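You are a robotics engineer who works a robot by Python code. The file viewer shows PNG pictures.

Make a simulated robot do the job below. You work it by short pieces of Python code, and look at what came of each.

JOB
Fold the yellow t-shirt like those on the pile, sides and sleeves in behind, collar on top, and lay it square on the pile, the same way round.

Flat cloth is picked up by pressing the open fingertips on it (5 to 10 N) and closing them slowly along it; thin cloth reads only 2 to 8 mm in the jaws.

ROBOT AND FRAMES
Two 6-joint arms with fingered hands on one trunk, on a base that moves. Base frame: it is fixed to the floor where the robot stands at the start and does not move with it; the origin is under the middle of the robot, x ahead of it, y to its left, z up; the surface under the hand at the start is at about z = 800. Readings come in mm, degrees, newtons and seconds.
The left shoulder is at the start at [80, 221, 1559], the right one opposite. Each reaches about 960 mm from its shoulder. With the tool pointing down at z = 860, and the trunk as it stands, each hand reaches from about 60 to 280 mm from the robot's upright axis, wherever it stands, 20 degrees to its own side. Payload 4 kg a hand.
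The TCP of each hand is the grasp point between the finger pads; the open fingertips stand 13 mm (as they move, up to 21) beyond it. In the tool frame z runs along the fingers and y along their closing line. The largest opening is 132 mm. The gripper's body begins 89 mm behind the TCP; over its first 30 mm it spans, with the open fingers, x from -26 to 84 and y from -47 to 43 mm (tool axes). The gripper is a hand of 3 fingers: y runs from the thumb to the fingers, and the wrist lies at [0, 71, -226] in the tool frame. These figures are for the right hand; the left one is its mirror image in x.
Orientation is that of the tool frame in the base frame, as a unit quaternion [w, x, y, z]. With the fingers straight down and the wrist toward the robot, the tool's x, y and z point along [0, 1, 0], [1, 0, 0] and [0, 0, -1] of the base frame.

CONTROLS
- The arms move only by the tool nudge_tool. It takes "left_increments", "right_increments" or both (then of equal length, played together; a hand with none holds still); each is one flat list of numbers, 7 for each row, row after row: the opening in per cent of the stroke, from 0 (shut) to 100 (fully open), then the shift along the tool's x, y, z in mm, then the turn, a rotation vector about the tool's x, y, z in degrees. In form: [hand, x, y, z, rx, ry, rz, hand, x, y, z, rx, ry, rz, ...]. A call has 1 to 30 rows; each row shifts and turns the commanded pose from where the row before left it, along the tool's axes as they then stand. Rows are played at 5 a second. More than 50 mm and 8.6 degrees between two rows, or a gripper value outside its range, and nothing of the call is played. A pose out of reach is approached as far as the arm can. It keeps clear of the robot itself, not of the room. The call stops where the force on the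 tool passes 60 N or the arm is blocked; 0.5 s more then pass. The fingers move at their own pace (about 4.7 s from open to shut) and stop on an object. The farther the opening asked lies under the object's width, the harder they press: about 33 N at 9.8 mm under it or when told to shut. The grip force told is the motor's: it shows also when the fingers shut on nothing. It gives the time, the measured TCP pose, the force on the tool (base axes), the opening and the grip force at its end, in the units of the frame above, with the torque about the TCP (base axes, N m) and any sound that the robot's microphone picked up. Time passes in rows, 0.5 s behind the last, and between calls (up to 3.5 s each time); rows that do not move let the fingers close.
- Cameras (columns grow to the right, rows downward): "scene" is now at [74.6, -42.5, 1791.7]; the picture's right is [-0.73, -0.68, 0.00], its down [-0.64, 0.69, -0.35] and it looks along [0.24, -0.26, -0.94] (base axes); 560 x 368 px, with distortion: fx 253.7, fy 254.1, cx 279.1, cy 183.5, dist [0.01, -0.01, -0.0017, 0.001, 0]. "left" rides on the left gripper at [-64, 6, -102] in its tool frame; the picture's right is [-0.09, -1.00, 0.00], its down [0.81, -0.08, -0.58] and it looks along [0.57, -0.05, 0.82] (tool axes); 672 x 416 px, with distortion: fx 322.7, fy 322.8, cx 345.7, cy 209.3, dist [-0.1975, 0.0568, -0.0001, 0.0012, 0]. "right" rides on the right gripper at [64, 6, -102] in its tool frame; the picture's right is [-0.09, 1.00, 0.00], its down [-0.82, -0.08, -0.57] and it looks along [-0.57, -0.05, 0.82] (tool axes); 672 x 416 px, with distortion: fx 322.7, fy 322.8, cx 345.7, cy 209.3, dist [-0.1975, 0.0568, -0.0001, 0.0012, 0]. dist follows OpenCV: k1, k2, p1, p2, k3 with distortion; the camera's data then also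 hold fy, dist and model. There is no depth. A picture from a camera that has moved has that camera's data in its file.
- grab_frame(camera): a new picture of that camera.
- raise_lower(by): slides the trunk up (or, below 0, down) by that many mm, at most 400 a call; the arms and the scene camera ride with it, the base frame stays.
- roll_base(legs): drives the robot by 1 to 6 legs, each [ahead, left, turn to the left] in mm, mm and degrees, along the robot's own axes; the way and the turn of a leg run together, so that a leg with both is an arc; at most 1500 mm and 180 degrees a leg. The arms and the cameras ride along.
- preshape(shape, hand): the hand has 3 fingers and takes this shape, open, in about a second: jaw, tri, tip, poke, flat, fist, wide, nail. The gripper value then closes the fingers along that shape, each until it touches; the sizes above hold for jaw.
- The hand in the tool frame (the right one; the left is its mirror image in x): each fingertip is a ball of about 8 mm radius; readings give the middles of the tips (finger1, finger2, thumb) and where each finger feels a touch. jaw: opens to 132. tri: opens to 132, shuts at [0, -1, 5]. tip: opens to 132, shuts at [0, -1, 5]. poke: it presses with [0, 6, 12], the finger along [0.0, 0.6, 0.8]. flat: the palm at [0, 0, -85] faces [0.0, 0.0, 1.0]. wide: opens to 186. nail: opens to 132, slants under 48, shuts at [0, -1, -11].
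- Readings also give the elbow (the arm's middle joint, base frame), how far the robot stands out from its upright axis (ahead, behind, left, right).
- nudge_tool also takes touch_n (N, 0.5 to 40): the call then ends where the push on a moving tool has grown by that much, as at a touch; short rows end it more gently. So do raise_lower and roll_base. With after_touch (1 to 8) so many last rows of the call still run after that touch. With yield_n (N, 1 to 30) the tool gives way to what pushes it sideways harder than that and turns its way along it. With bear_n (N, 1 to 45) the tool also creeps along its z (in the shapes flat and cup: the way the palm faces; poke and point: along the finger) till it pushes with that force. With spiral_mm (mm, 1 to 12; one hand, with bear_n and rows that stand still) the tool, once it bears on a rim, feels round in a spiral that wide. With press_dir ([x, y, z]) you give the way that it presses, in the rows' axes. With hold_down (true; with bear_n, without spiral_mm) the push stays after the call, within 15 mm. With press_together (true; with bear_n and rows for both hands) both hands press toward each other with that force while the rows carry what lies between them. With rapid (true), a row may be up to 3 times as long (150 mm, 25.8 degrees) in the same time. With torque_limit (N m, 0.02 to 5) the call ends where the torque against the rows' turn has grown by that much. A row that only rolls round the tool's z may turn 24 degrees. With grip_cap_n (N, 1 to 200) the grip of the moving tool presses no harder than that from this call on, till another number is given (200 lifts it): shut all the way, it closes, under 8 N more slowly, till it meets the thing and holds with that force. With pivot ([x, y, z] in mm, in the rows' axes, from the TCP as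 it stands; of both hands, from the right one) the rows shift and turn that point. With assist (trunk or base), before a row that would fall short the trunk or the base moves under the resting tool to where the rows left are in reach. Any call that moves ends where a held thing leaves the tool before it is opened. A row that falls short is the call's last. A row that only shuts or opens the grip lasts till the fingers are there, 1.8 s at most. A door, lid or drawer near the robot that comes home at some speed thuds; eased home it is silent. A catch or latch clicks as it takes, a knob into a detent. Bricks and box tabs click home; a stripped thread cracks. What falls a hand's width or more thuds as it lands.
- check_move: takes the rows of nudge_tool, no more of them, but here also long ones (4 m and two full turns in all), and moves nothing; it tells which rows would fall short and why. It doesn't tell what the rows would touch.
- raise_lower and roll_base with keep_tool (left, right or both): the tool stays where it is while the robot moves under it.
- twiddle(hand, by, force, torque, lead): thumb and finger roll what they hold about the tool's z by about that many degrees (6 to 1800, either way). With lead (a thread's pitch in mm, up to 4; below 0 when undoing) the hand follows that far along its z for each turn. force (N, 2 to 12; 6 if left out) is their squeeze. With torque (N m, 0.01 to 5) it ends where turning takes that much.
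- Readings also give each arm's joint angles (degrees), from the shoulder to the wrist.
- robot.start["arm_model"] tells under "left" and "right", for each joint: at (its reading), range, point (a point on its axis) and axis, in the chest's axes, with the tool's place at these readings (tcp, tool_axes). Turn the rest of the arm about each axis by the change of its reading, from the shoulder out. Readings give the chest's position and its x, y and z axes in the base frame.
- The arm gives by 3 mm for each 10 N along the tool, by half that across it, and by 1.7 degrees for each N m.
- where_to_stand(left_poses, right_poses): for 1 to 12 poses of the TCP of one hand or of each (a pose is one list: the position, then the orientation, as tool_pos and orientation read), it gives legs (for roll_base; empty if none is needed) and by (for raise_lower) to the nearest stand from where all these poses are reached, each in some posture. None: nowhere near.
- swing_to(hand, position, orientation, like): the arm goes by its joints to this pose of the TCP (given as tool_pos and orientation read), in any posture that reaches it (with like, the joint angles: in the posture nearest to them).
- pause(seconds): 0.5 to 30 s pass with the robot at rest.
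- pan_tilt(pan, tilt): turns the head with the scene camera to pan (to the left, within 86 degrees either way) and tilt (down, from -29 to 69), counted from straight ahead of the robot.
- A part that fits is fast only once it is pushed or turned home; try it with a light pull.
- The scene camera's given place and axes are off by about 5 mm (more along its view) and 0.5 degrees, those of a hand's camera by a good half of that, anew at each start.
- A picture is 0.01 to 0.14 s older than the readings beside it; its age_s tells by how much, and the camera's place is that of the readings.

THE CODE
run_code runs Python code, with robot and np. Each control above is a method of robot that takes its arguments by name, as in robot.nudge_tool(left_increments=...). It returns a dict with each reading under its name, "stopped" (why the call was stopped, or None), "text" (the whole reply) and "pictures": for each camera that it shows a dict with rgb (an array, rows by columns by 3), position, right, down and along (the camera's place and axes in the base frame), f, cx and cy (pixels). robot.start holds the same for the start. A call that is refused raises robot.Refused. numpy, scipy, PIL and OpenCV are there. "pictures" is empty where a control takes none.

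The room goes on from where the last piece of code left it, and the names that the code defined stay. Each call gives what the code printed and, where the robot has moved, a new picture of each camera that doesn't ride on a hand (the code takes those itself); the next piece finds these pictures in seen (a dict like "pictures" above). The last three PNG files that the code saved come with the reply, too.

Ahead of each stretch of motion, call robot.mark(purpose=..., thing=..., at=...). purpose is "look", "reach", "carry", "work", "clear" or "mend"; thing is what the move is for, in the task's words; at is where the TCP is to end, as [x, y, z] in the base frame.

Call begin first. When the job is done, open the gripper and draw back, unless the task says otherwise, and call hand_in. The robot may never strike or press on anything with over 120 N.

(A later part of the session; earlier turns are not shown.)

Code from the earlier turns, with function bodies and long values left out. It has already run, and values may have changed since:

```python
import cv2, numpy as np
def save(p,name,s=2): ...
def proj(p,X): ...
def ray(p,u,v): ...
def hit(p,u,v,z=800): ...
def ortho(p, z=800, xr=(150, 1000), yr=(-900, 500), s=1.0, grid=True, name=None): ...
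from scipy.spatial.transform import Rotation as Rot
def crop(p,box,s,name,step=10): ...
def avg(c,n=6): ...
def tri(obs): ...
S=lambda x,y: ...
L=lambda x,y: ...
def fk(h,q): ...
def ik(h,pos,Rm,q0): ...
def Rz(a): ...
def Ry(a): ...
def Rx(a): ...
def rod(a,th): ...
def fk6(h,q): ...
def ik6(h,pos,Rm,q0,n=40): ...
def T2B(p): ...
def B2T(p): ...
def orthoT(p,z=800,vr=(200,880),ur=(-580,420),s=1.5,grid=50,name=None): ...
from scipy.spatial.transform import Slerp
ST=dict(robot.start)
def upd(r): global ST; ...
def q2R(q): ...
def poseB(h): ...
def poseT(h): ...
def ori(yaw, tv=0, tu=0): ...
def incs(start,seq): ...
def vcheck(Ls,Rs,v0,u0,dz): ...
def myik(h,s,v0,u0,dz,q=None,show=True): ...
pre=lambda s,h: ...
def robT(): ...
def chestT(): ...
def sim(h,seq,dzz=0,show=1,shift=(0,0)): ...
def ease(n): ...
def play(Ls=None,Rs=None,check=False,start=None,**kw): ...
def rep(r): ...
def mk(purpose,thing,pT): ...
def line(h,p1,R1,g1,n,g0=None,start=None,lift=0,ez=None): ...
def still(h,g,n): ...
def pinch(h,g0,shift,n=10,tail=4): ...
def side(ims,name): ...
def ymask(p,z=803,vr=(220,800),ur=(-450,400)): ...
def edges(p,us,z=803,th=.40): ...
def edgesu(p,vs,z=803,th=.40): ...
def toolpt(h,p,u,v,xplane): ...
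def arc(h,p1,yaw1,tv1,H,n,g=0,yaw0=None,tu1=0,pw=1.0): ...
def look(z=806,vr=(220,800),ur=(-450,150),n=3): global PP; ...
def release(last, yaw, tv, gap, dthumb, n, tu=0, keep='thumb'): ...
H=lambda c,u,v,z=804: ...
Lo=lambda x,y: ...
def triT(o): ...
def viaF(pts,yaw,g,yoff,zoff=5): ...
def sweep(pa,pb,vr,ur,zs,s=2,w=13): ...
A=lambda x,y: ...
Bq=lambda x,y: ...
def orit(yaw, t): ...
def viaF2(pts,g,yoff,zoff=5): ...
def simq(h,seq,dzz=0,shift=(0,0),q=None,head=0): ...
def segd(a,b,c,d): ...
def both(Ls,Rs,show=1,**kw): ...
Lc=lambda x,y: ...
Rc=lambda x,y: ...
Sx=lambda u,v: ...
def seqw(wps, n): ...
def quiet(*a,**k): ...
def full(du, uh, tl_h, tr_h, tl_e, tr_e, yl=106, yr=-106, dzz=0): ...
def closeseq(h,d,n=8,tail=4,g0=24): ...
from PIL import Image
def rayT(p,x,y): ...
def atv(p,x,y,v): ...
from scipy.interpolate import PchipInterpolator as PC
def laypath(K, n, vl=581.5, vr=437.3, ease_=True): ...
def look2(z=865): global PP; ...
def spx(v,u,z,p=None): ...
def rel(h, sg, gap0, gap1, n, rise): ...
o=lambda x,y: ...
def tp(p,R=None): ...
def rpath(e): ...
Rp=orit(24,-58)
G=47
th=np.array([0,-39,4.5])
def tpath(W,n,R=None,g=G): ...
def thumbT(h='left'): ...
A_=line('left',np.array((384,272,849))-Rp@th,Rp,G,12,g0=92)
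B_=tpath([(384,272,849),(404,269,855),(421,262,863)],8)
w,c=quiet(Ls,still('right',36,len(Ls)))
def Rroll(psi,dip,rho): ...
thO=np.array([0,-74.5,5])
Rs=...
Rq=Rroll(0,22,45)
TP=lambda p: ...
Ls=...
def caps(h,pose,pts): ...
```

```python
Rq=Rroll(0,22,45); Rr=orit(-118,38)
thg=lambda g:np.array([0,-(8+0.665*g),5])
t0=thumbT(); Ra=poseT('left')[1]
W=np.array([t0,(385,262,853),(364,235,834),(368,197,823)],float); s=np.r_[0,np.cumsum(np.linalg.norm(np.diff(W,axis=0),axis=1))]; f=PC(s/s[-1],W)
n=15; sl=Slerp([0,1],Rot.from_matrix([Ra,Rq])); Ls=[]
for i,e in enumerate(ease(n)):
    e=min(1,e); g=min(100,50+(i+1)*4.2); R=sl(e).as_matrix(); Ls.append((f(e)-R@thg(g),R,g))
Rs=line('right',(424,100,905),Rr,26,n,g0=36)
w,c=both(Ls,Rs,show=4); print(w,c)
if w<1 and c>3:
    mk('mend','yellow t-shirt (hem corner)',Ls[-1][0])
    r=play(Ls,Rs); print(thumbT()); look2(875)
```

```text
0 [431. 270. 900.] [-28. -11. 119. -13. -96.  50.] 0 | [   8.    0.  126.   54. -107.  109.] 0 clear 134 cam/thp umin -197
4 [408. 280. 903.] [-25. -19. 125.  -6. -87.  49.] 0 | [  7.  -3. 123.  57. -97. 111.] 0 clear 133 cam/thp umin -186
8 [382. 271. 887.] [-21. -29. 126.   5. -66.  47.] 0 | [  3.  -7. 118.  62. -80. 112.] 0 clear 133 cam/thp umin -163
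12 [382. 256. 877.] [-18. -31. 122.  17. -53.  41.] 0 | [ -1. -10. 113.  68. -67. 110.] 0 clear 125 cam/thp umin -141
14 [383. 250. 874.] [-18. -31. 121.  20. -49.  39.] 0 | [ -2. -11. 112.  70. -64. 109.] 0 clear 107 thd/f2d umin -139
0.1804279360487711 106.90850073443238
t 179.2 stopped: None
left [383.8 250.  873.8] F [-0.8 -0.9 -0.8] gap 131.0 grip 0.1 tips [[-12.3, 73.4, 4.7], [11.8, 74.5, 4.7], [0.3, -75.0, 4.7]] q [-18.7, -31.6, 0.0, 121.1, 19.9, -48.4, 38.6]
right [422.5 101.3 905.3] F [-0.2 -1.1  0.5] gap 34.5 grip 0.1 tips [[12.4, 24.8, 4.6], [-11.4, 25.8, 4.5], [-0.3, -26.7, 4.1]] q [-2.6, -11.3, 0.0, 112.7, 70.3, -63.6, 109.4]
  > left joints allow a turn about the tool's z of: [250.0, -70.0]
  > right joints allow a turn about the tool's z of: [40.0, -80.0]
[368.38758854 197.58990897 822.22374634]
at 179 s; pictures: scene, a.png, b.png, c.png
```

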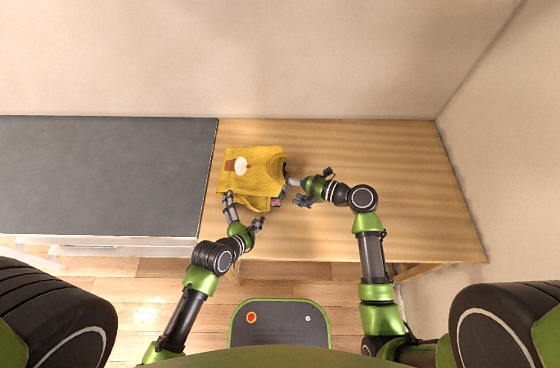

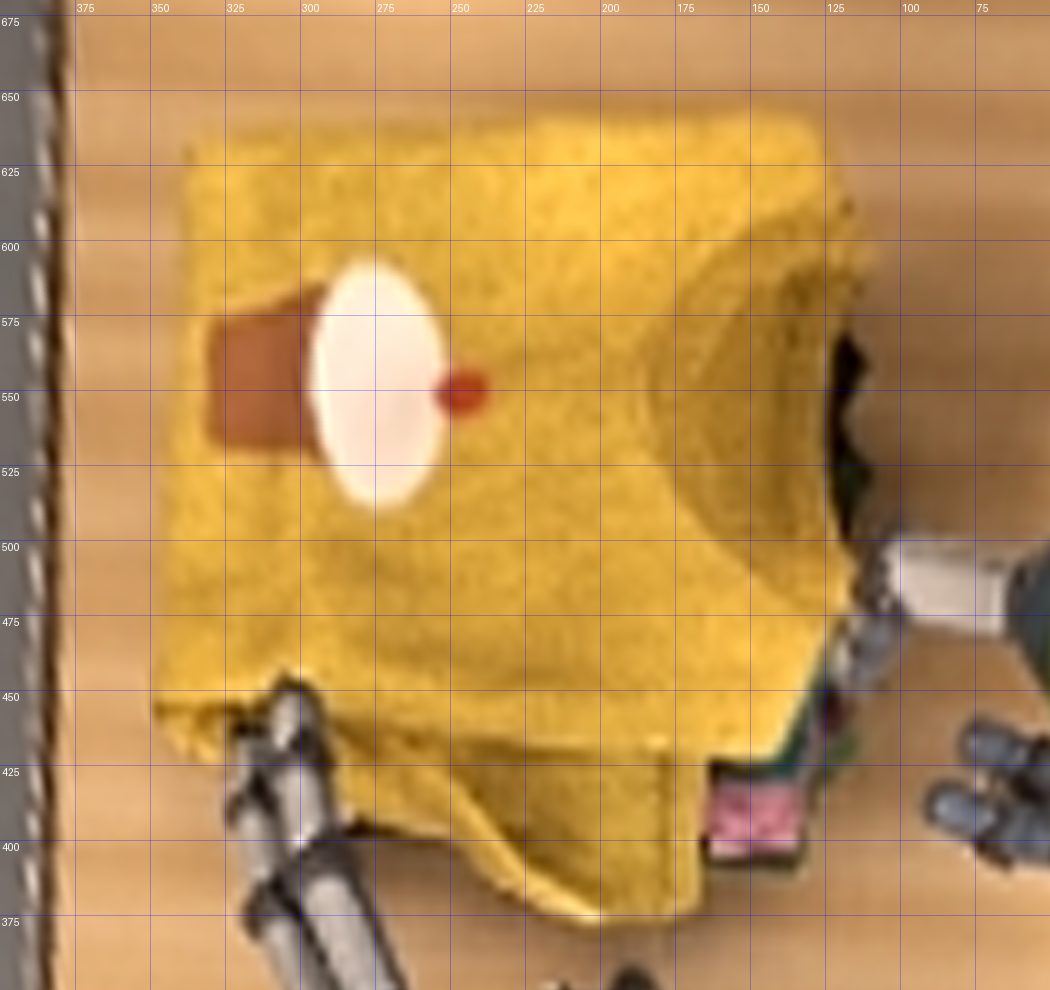

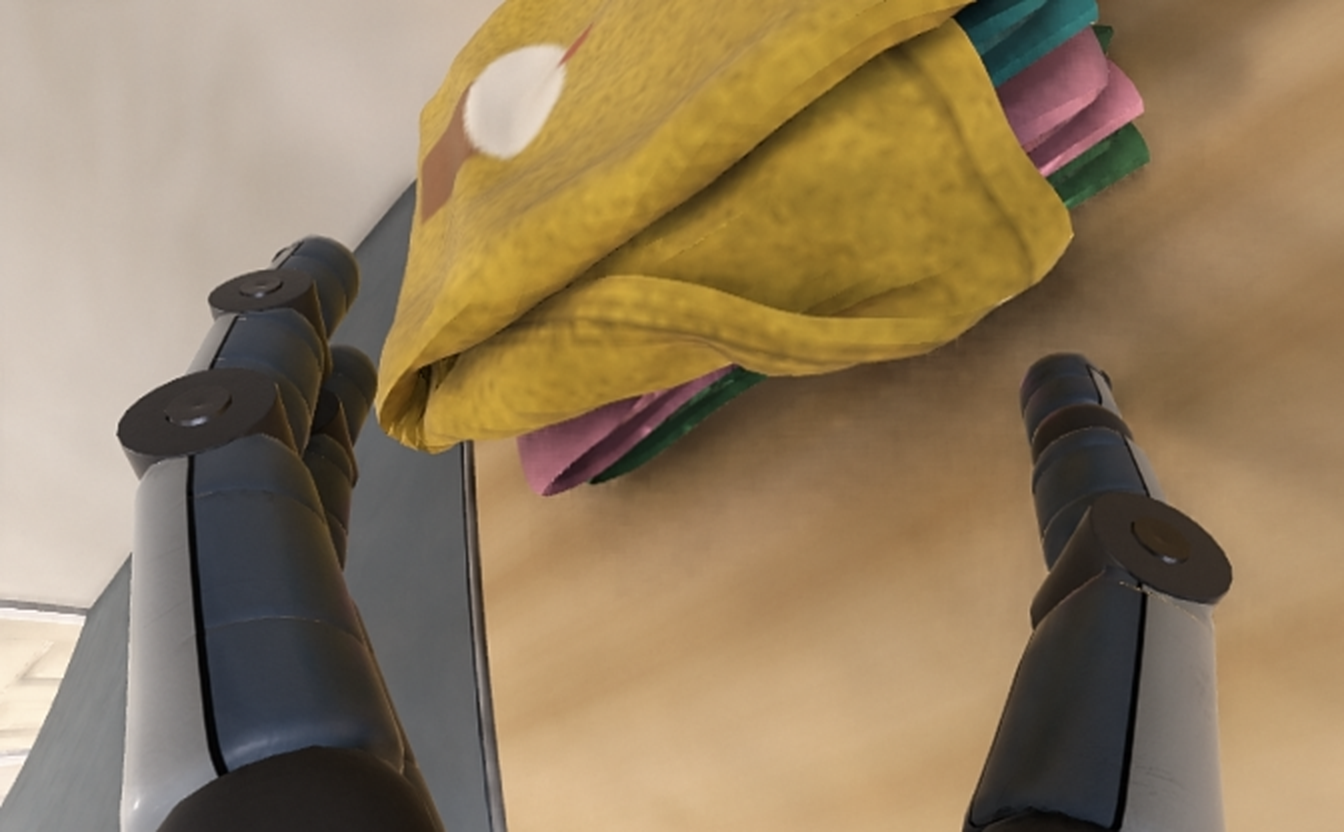

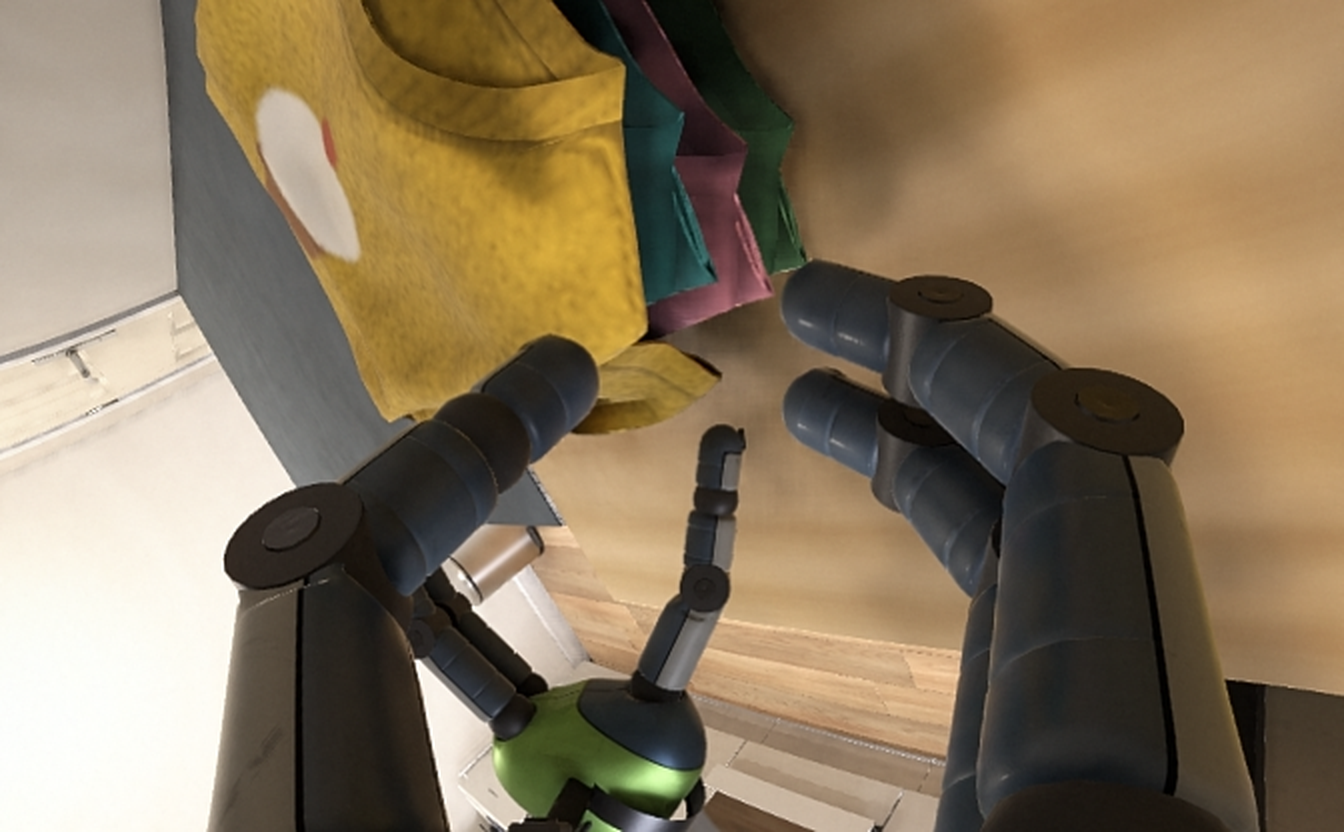

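```python
P5=dict(PP)
L_,R_,sc=PP['left'],PP['right'],PP['scene']
so=lambda v,u,z=875:(sc,*[float(x) for x in proj(sc,T2B([v,u,z]))])
l=lambda x,y:(L_,x/2,y/2); rr=lambda x,y:(R_,x/2,y/2)
print('hem corner',triT([l(1073,236),rr(721,376)]),triT([l(1073,236),rr(721,376),so(381,166)]))
print('teal sh',triT([l(1098,20),rr(717,281)]))
print('pink sh',triT([l(1143,112),rr(773,294)]))
print('green sh',triT([l(1150,160),rr(806,262)]))
print('shoulder',triT([rr(647,330),so(429,143)]))
print('collar seam',triT([rr(622,120),so(475,122)]))
print('dot',triT([l(577,45),rr(329,143),so(549,246)]))
print('hem at teal edge',[H('left',965,35,z).tolist() for z in (848,853,858)])
print('belly',triT([l(930,353),so(374,200)]))
print('shoulder edge',[H('right',x,y,875).tolist() for x,y in [(647,330),(640,270),(630,200),(622,120),(624,65),(600,365)]])
```

```text
hem corner (array([396.6, 172. , 829.5]), array([1.4, 1.4])) (array([398.1, 170. , 830.7]), array([3.3, 1.4, 3.3]))
teal sh (array([430. , 137.6, 846.9]), array([1.4, 1.4]))
pink sh (array([417.3, 138.2, 826.2]), array([1.4, 1.4]))
green sh (array([420. , 136.4, 805.5]), array([1.7, 1.7]))
shoulder (array([429.2, 143. , 874.7]), array([0., 0.]))
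collar seam (array([477.5, 121.8, 869.9]), array([0.4, 0.4]))
dot (array([540.9, 246.3, 882.7]), array([1.7, 1.7, 2.9]))
hem at teal edge [[451.8, 158.7, 848.0], [445.1, 161.0, 853.0], [438.5, 163.2, 858.0]]
belly (array([407.4, 209.6, 801.3]), array([3.3, 3.3]))
shoulder edge [[429.2, 142.6, 875.0], [443.9, 134.3, 875.0], [459.7, 126.1, 875.0], [475.7, 116.6, 875.0], [484.9, 108.7, 875.0], [424.3, 169.5, 875.0]]
at 179 s; pictures: none, as the robot has not moved
```

```python
mk('mend','yellow t-shirt (near shoulder)',(442,150.5,882.5))
Rs=line('right',(442,150.5,882.5),Rr,26,7,ez=0.6)
last=Rs[-1]
Rs+=[(last[0]+np.array([0,0,-2.0])*min(1,i/5),Rr,26*max(0,1-i/7)) for i in range(1,11)]
w,c=quiet(still('left',100,len(Rs)),Rs); print(w,c)
if w<1 and c>3:
    r=play(None,Rs); look2(875)
```

```text
0.17328977201016654 66.31680443124577
t 183.0 stopped: stopped in row 16 (right hand): the held thing left the tool; the commanded pose is now the measured one
left [383.9 250.  873.9] F [-0.5 -0.8 -0.6] gap 131.0 grip 0.0 tips [[-12.3, 73.4, 4.7], [11.8, 74.5, 4.7], [0.3, -75.0, 4.7]] q [-18.6, -31.6, 0.0, 121.1, 19.9, -48.4, 38.5]
right [443.1 150.6 880.5] F [-0.9 -1.5  0.5] gap 0.5 grip 0.0 tips [[11.6, 5.9, 4.2], [-12.6, 3.7, 3.7], [0.1, -4.1, 0.8]] q [-10.9, -7.5, 0.0, 105.0, 69.4, -54.6, 108.5]
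  > left_mean force: [-0.8, -0.68, -0.7]
  > right_mean force: [-1.18, -1.1, 0.51]
  > right joints allow a turn about the tool's z of: [40.0, -100.0]
  > stopped in row 16 (right hand): the held thing left the tool; the commanded pose is now the measured one
at 183 s; pictures: scene, a.png, b.png, c.png
```

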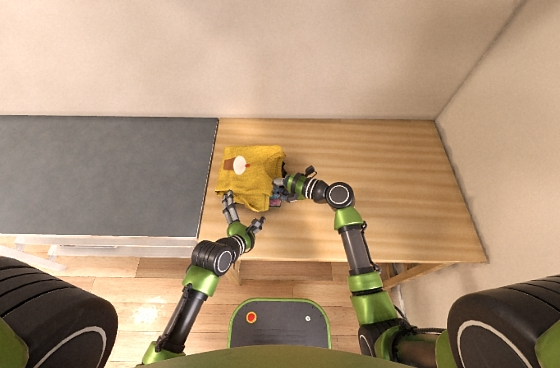

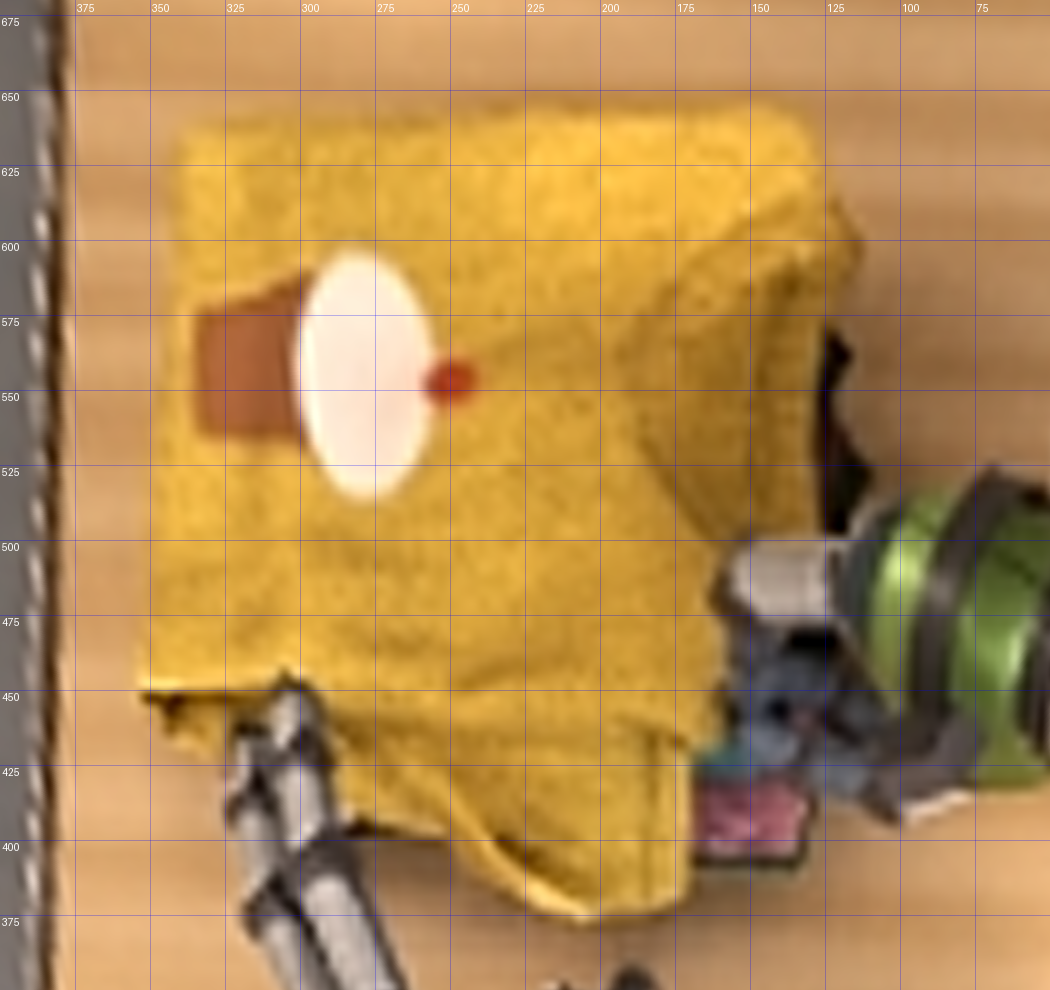

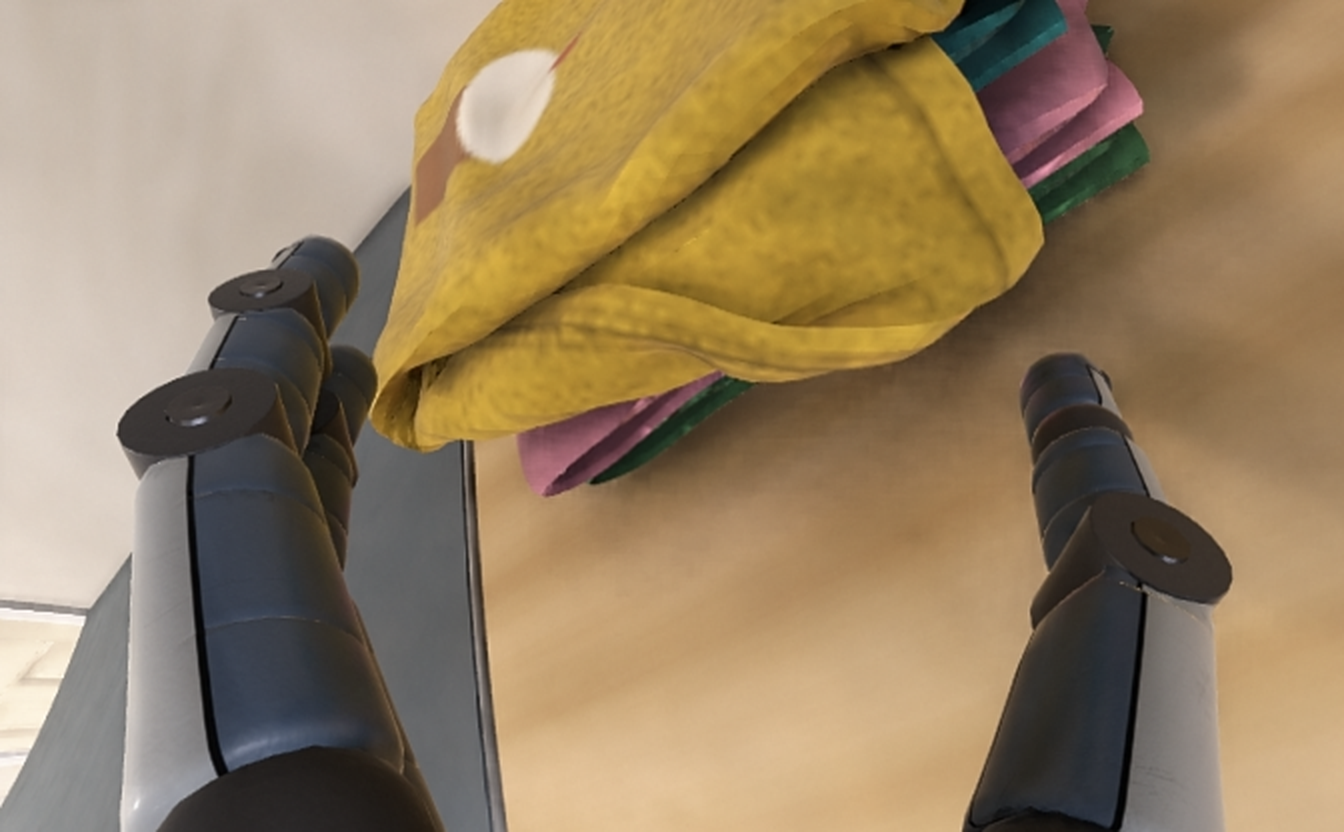

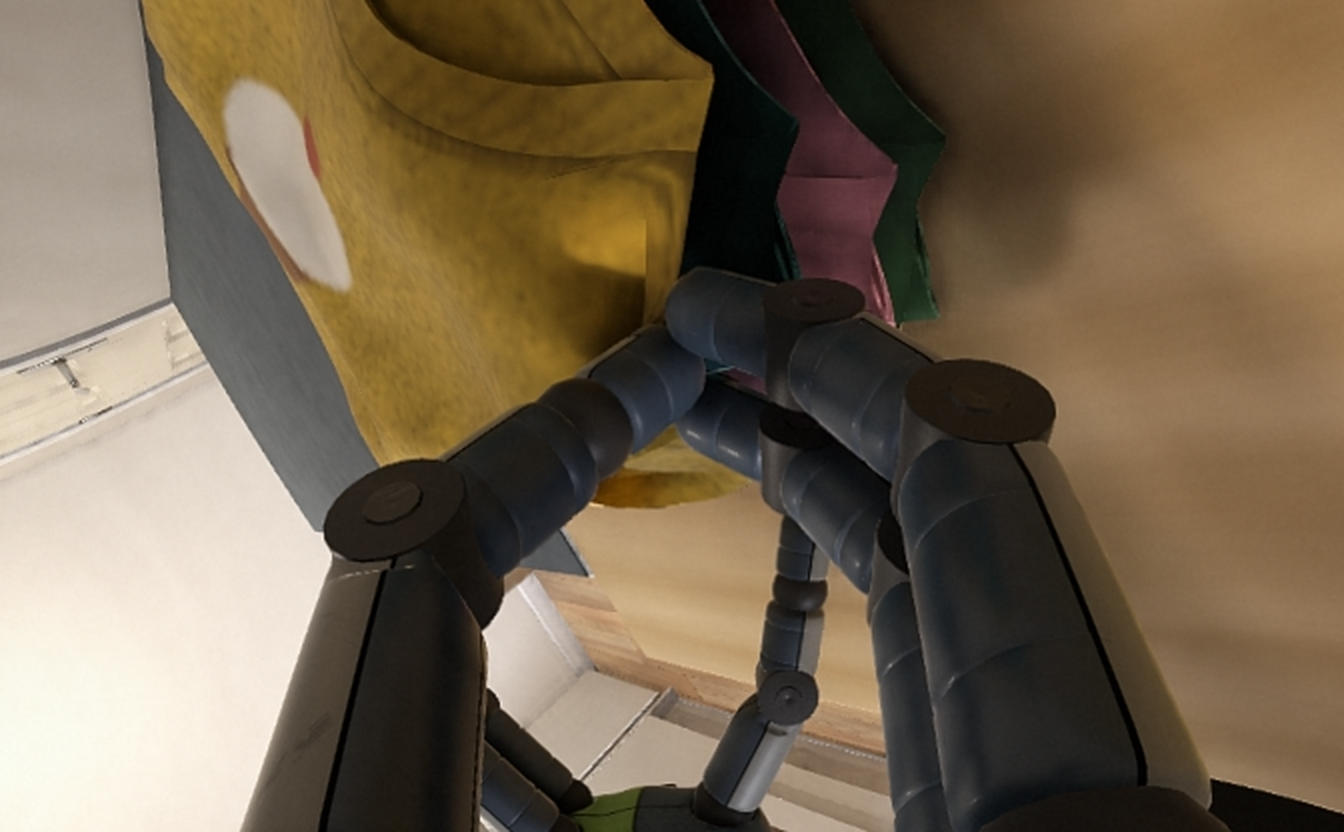

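```python
for yaw,t in [(-155,28),(-150,28),(-145,28),(-150,20)]:
    Rr2=orit(yaw,t); Rs=line('right',(422,138,912),Rr2,30,8,g0=4,ez=0.6)
    Rs+=line('right',(442,156,875),Rr2,30,3,start=Rs[-1][:2])
    a=simq('right',Rs); print(yaw,t,np.round(quiet(still('left',100,len(Rs)),Rs),1),a[7][0].round(0),a[-1][0].round(0))
Rr2=orit(-155,28); Rs=line('right',(422,138,912),Rr2,30,8,g0=4,ez=0.6)
w,c=quiet(still('left',100,len(Rs)),Rs)
if w<1 and c>3:
    mk('mend','yellow t-shirt (near shoulder)',(422,138,912))
    r=play(None,Rs); look2(875)
```

```text
-155 28 [78.6 45.1] [-31. -13. 121.  -9. -41. 172.] [-32.  -9. 112. -12. -35. 172.]
-150 28 [28.3 50.9] [-29. -13. 120.   2. -40. 172.] [-30. -10. 111.   1. -34. 172.]
-145 28 [ 0.2 52.3] [-26. -13. 120.  13. -41. 166.] [-27. -10. 111.  13. -35. 166.]
-150 20 [29.2 52. ] [-29.  -8. 120.   2. -52. 172.] [-30.  -6. 111.   1. -46. 172.]
at 183 s; pictures: none, as the robot has not moved
```

```python
Rr2=orit(-143,26); Rs=line('right',(424,136,912),Rr2,30,9,g0=4,ez=0.6)
w,c=both(still('left',100,len(Rs)),Rs,show=3)
if w<1 and c>3:
    mk('mend','yellow t-shirt (near shoulder)',(424,136,912))
    r=play(None,Rs); look2(875)
```

```text
0 [384. 250. 874.] [-18. -31. 121.  20. -49.  38.] 0 | [-11.  -7. 106.  67. -54. 111.] 0 clear 71 thd/f2d umin -139
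3 [384. 250. 874.] [-18. -31. 121.  20. -49.  38.] 0 | [-16. -10. 113.  51. -47. 129.] 0 clear 75 thd/f2d umin -145
6 [384. 250. 874.] [-18. -31. 121.  20. -49.  38.] 0 | [-22. -11. 119.  25. -44. 154.] 0 clear 73 cam/body umin -151
8 [384. 250. 874.] [-18. -31. 121.  20. -49.  38.] 0 | [-24. -11. 120.  17. -44. 163.] 0 clear 71 cam/body umin -152
t 185.6 stopped: None
left [383.8 250.1 873.9] F [-0.7 -0.9 -0.8] gap 131.0 grip 0.1 tips [[-12.3, 73.4, 4.7], [11.8, 74.5, 4.7], [0.3, -75.0, 4.7]] q [-18.6, -31.6, 0.0, 121.1, 19.9, -48.4, 38.5]
right [424.4 136.2 912.6] F [-1.   0.2 -0.4] gap 40.0 grip 0.1 tips [[12.1, 28.0, 5.0], [-11.9, 27.7, 4.8], [-0.2, -28.8, 3.3]] q [-24.7, -12.0, 0.0, 120.8, 15.9, -44.1, 163.4]
  > right joints allow a turn about the tool's z of: [0.0, -110.0]
at 186 s; pictures: scene, a.png, b.png, c.png
```

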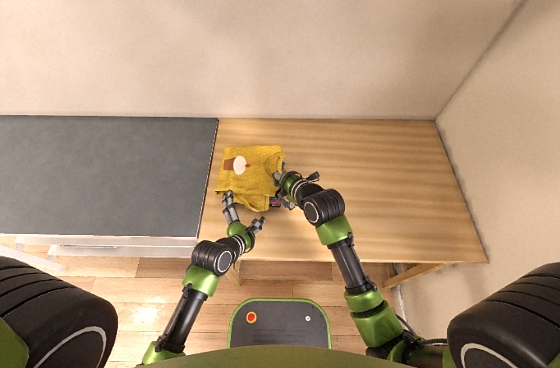

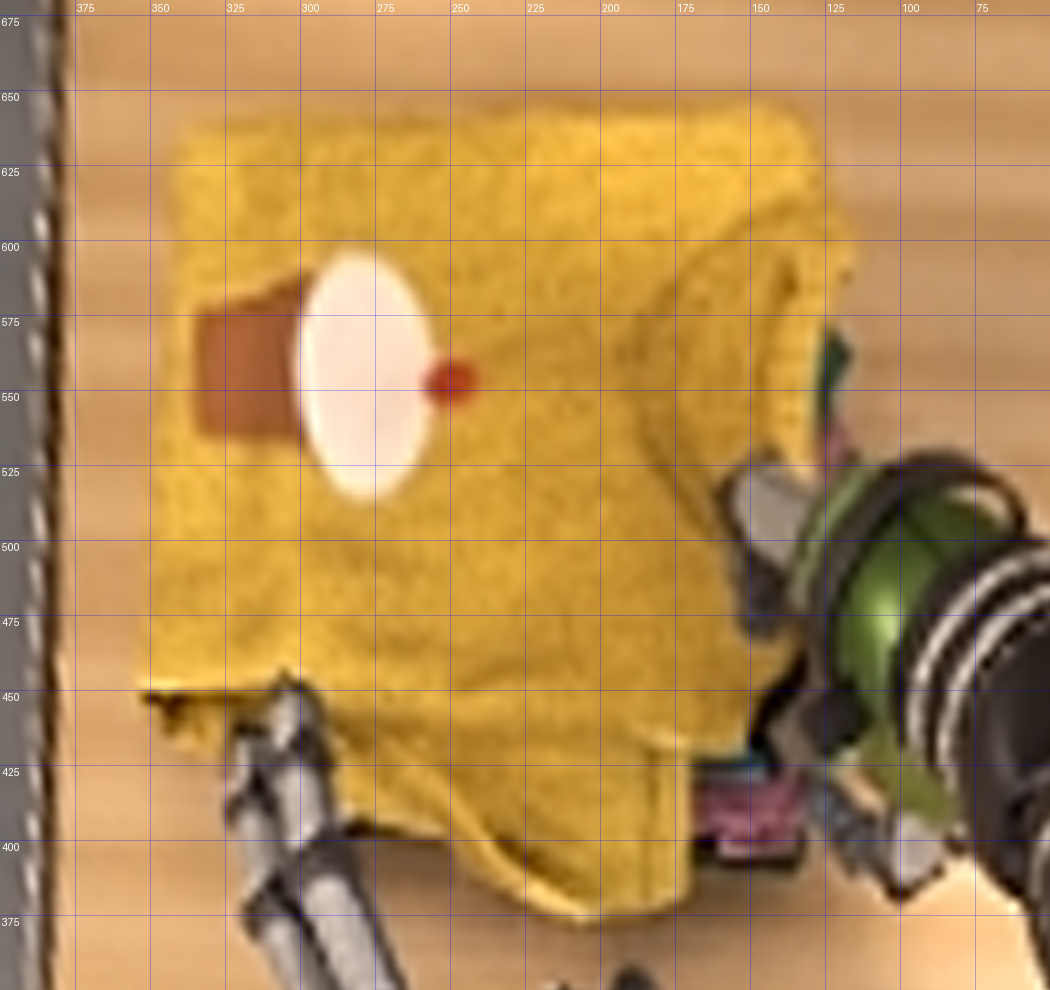

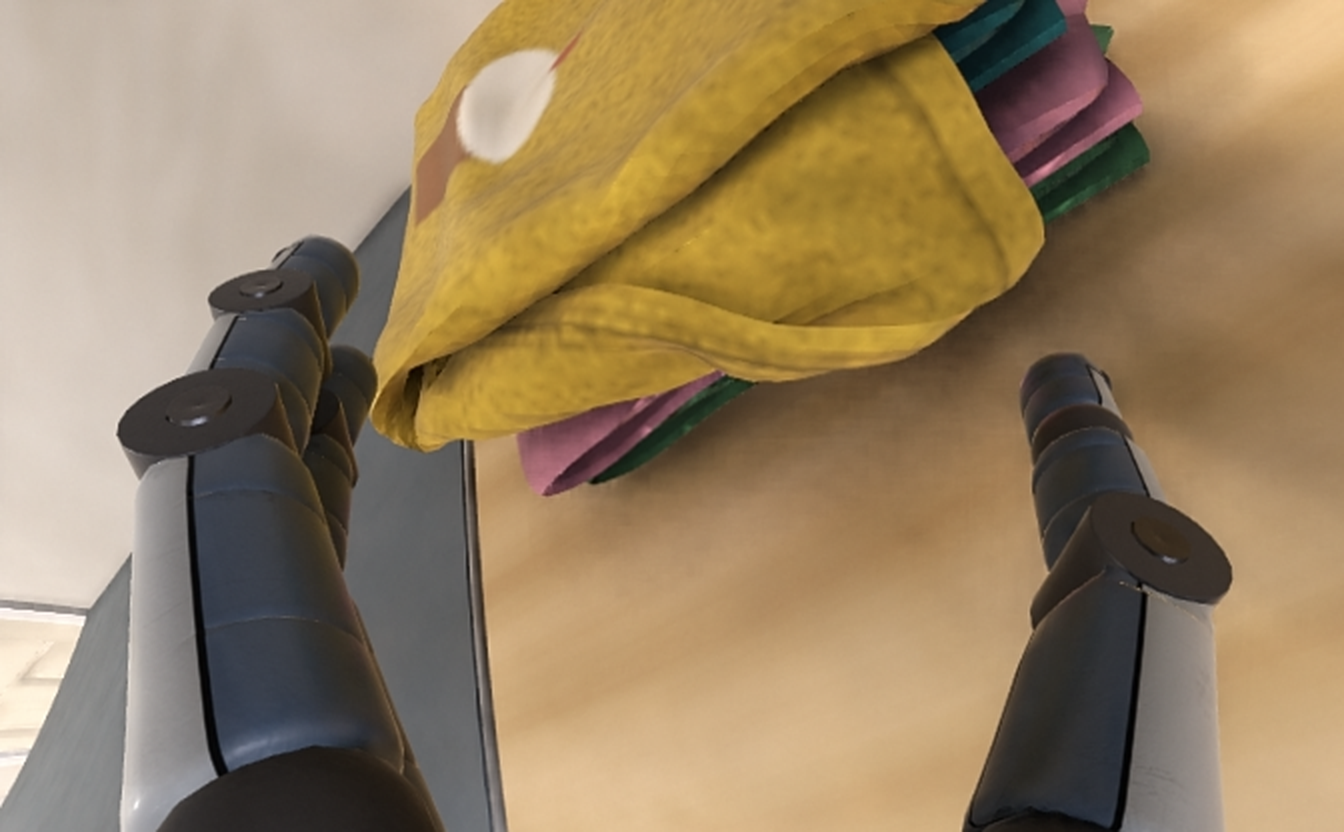

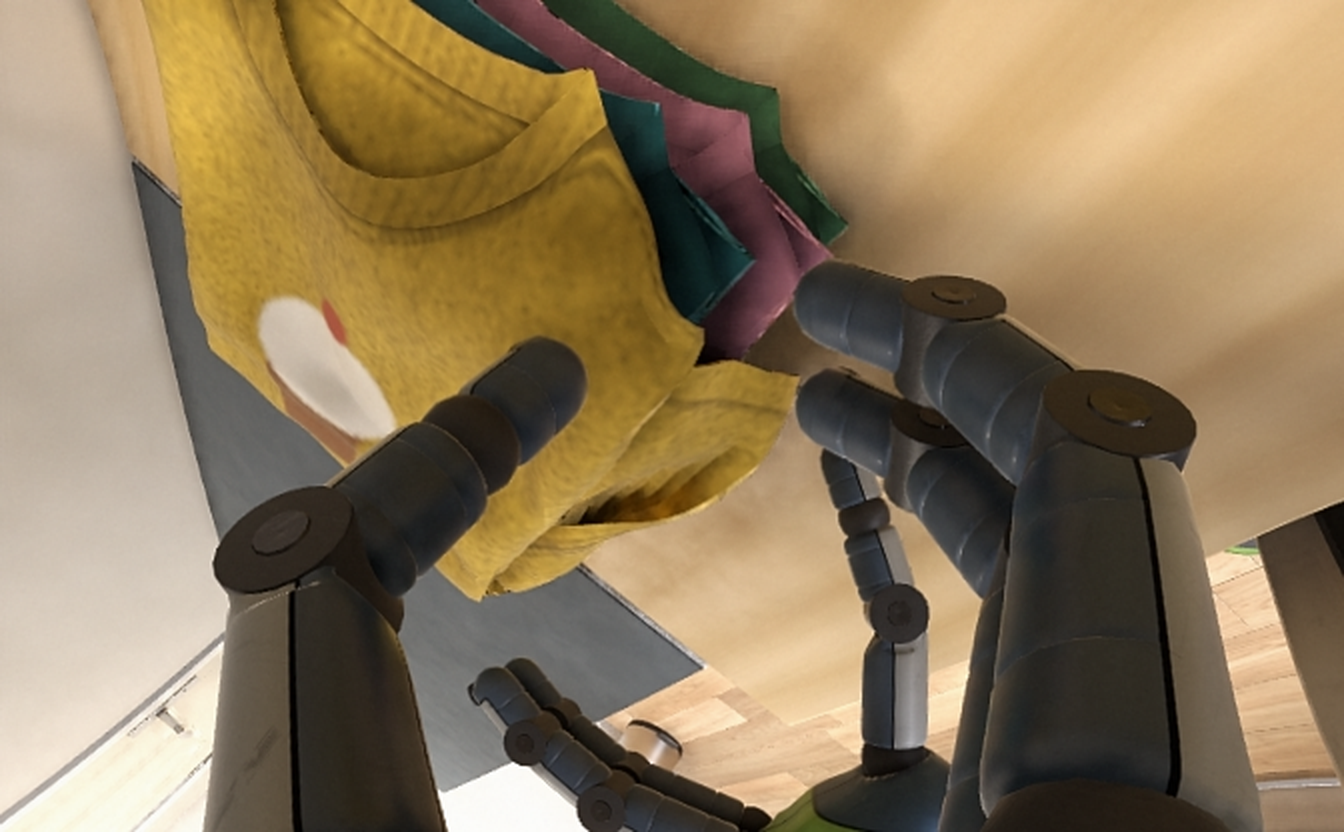

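```python
P6=dict(PP)
L_,R_,sc=PP['left'],PP['right'],PP['scene']
print('shoulder',triT([rr(706,329),so(431,151)]),triT([rr(706,329),l(987,-4)]))
print('teal sh',triT([l(1066,32),rr(754,261)]))
print('hem corner',triT([l(1044,240),rr(799,376)]))
print('hem top',triT([l(933,35),rr(697,366)]))
print('edge',[H('right',x,y,873).tolist() for x,y in [(706,329),(672,305),(655,245),(635,180),(607,125),(592,70),(690,368),(640,428)]])
for u0,(x,y) in {'a':(900,50),'b':(800,100),'c':(700,190),'d':(600,262)}.items():
    print(u0,[H('left',x,y,z).tolist() for z in (858,864)])
Image.fromarray(R_['rgb'][90:230,270:440]).resize((1190,980),Image.LANCZOS).save('c.png')
Image.fromarray(L_['rgb'][0:120,370:590]).resize((1320,720),Image.LANCZOS).save('b.png')
```

```text
shoulder (array([429.9, 151. , 877.5]), array([0.2, 0.2])) (array([430.8, 158.3, 868.4]), array([0.2, 0.2]))
teal sh (array([432.1, 144.5, 847.7]), array([1.3, 1.3]))
hem corner (array([399.4, 177.4, 829.9]), array([0.9, 0.9]))
hem top (array([427.8, 171.6, 869. ]), array([2.1, 2.1]))
edge [[430.4, 154.6, 873.0], [440.9, 155.6, 873.0], [452.6, 144.7, 873.0], [464.8, 133.9, 873.0], [477.1, 126.9, 873.0], [486.2, 118.1, 873.0], [427.5, 168.1, 873.0], [428.4, 199.0, 873.0]]
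a [[449.3, 175.7, 858.0], [440.6, 177.7, 864.0]]
b [[458.8, 202.1, 858.0], [449.6, 202.5, 864.0]]
c [[455.2, 237.3, 858.0], [446.2, 235.5, 864.0]]
d [[459.9, 274.0, 858.0], [450.6, 270.0, 864.0]]
at 186 s; pictures: c.png, b.png
```

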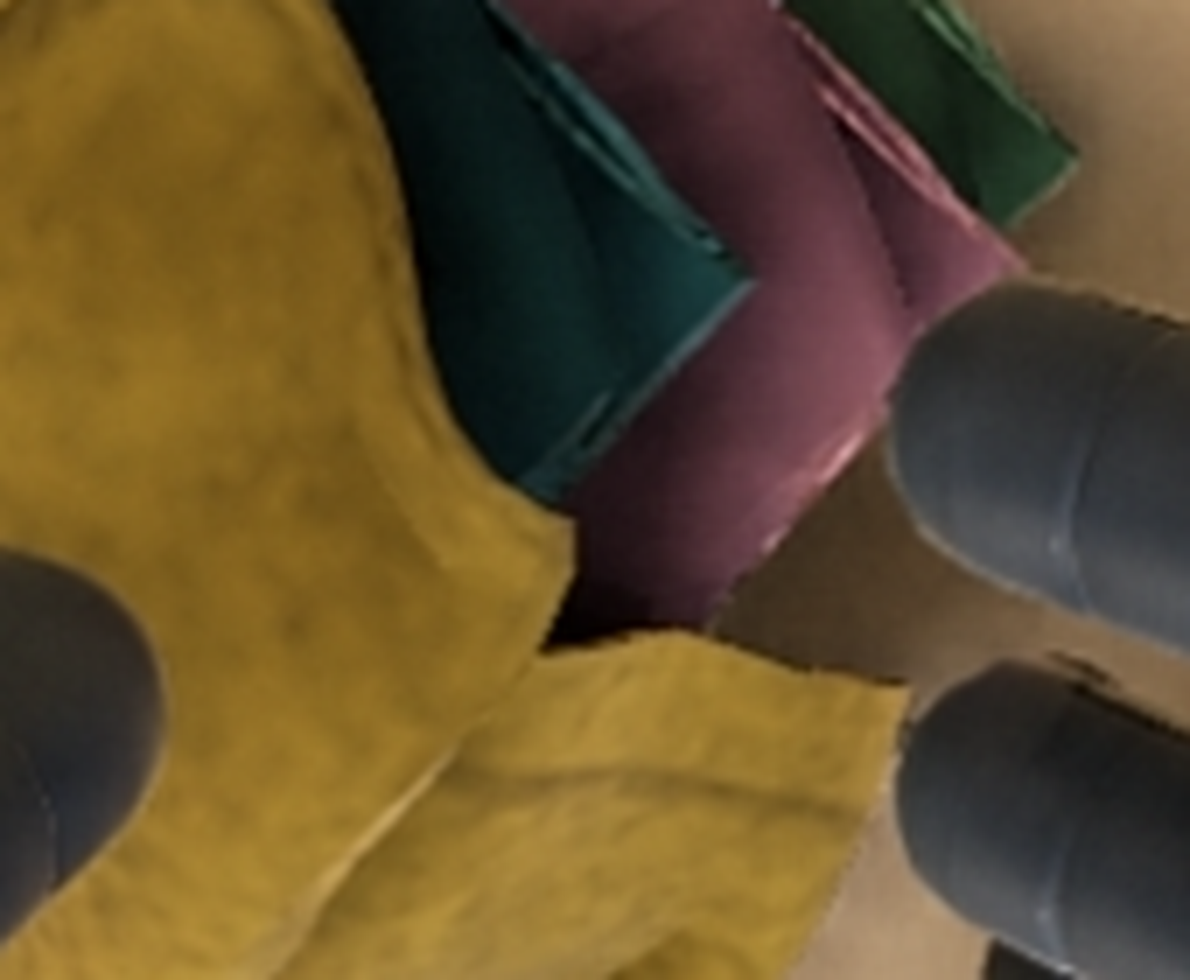

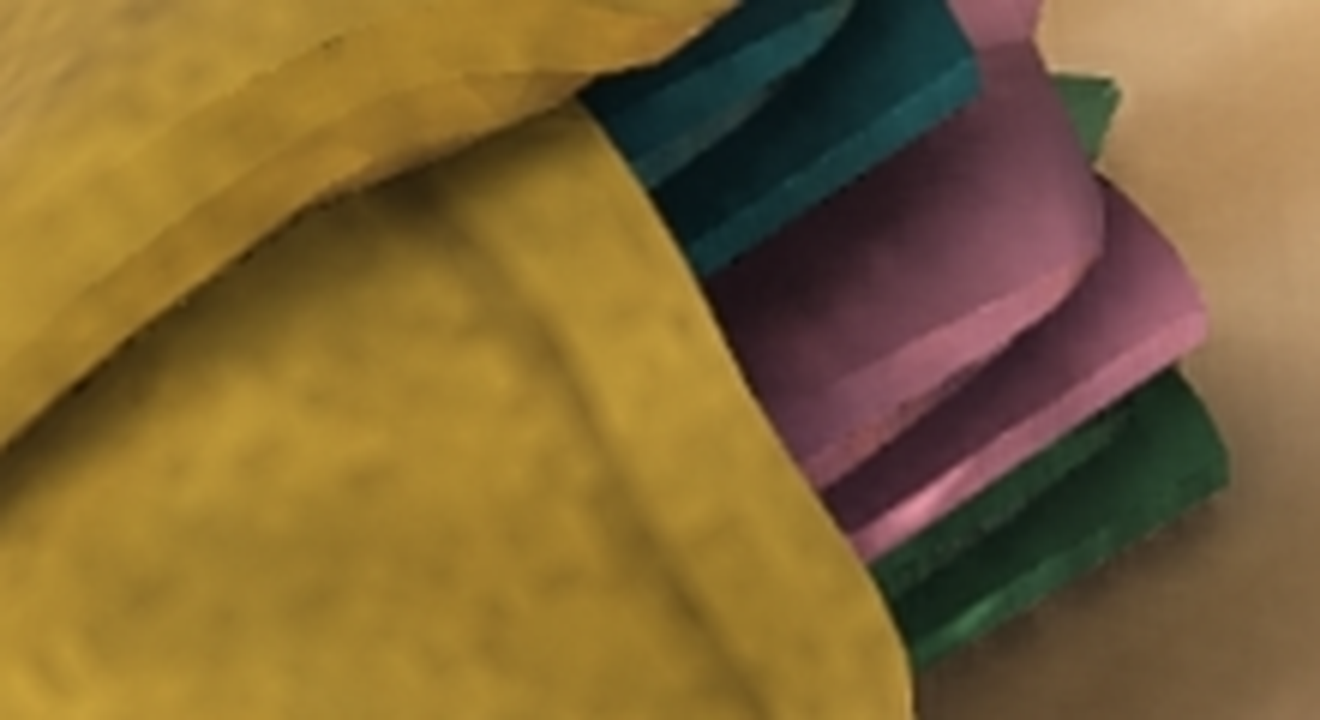

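```python
Rr3=orit(-127,4)
ctr=np.array([452,146])+np.array([0.60,0.80])*7
Rs=line('right',(ctr[0],ctr[1],887),Rr3,20,7,g0=27,ez=1.8)
w,c=both(still('left',100,len(Rs)),Rs,show=3)
p,R,g=Rs[-1]; print([(p+R@np.array(t)).round(0).tolist() for t in ([12,21,5],[-12,21,5],[0,-21,5])])
if w<1 and c>3:
    mk('mend','yellow t-shirt (near shoulder)',(ctr[0],ctr[1],881))
    r=play(None,Rs)
    r=play(None,still('right',20,5),bear_n=6); look2(875)
```

```text
0 [384. 250. 874.] [-18. -31. 121.  20. -49.  38.] 0 | [-24. -10. 119.  17. -47. 162.] 0 clear 73 cam/body umin -148
3 [384. 250. 874.] [-18. -31. 121.  20. -49.  38.] 0 | [-23.   0. 112.  20. -64. 155.] 0 clear 83 thd/f2d umin -122
6 [384. 250. 874.] [-18. -31. 121.  20. -49.  38.] 0 | [-24.   7. 104.  21. -72. 151.] 0 clear 81 thd/f2d umin -103
[[453.0, 128.0, 881.0], [434.0, 142.0, 881.0], [469.0, 169.0, 883.0]]
t 187.5 stopped: None
left [384.3 250.3 873.7] F [-0.7 -0.9 -0.9] gap 131.0 grip 0.1 tips [[-12.3, 73.4, 4.7], [11.8, 74.5, 4.7], [0.3, -75.0, 4.7]] q [-18.7, -31.6, 0.0, 121.1, 19.9, -48.4, 38.5]
right [456.1 151.7 886.1] F [-0.2 -0.7  0.7] gap 25.5 grip 0.0 tips [[11.3, 21.8, 5.0], [-12.8, 20.5, 5.1], [0.9, -22.4, 4.4]] q [-23.8, 7.0, 0.0, 104.6, 20.9, -72.9, 151.6]
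  > right joints allow a turn about the tool's z of: [10.0, -80.0]
t 188.7 stopped: None
left [384.2 250.3 873.7] F [-0.6 -1.  -0.8] gap 131.0 grip 0.0 tips [[-12.3, 73.4, 4.7], [11.8, 74.5, 4.7], [0.3, -75.0, 4.7]] q [-18.6, -31.6, 0.0, 121.1, 19.9, -48.4, 38.5]
right [456.  151.7 880.4] F [-0.1  0.2  1. ] gap 25.5 grip 0.1 tips [[11.3, 21.8, 5.0], [-12.8, 20.5, 5.1], [0.9, -22.4, 4.4]] q [-23.8, 6.7, 0.0, 103.9, 21.0, -72.0, 151.3]
  > left_mean force: [-0.82, -0.67, -0.71]
  > right_mean force: [-0.24, -0.08, 0.94]
  > right joints allow a turn about the tool's z of: [10.0, -80.0]
at 189 s; pictures: scene, a.png, b.png, c.png
```

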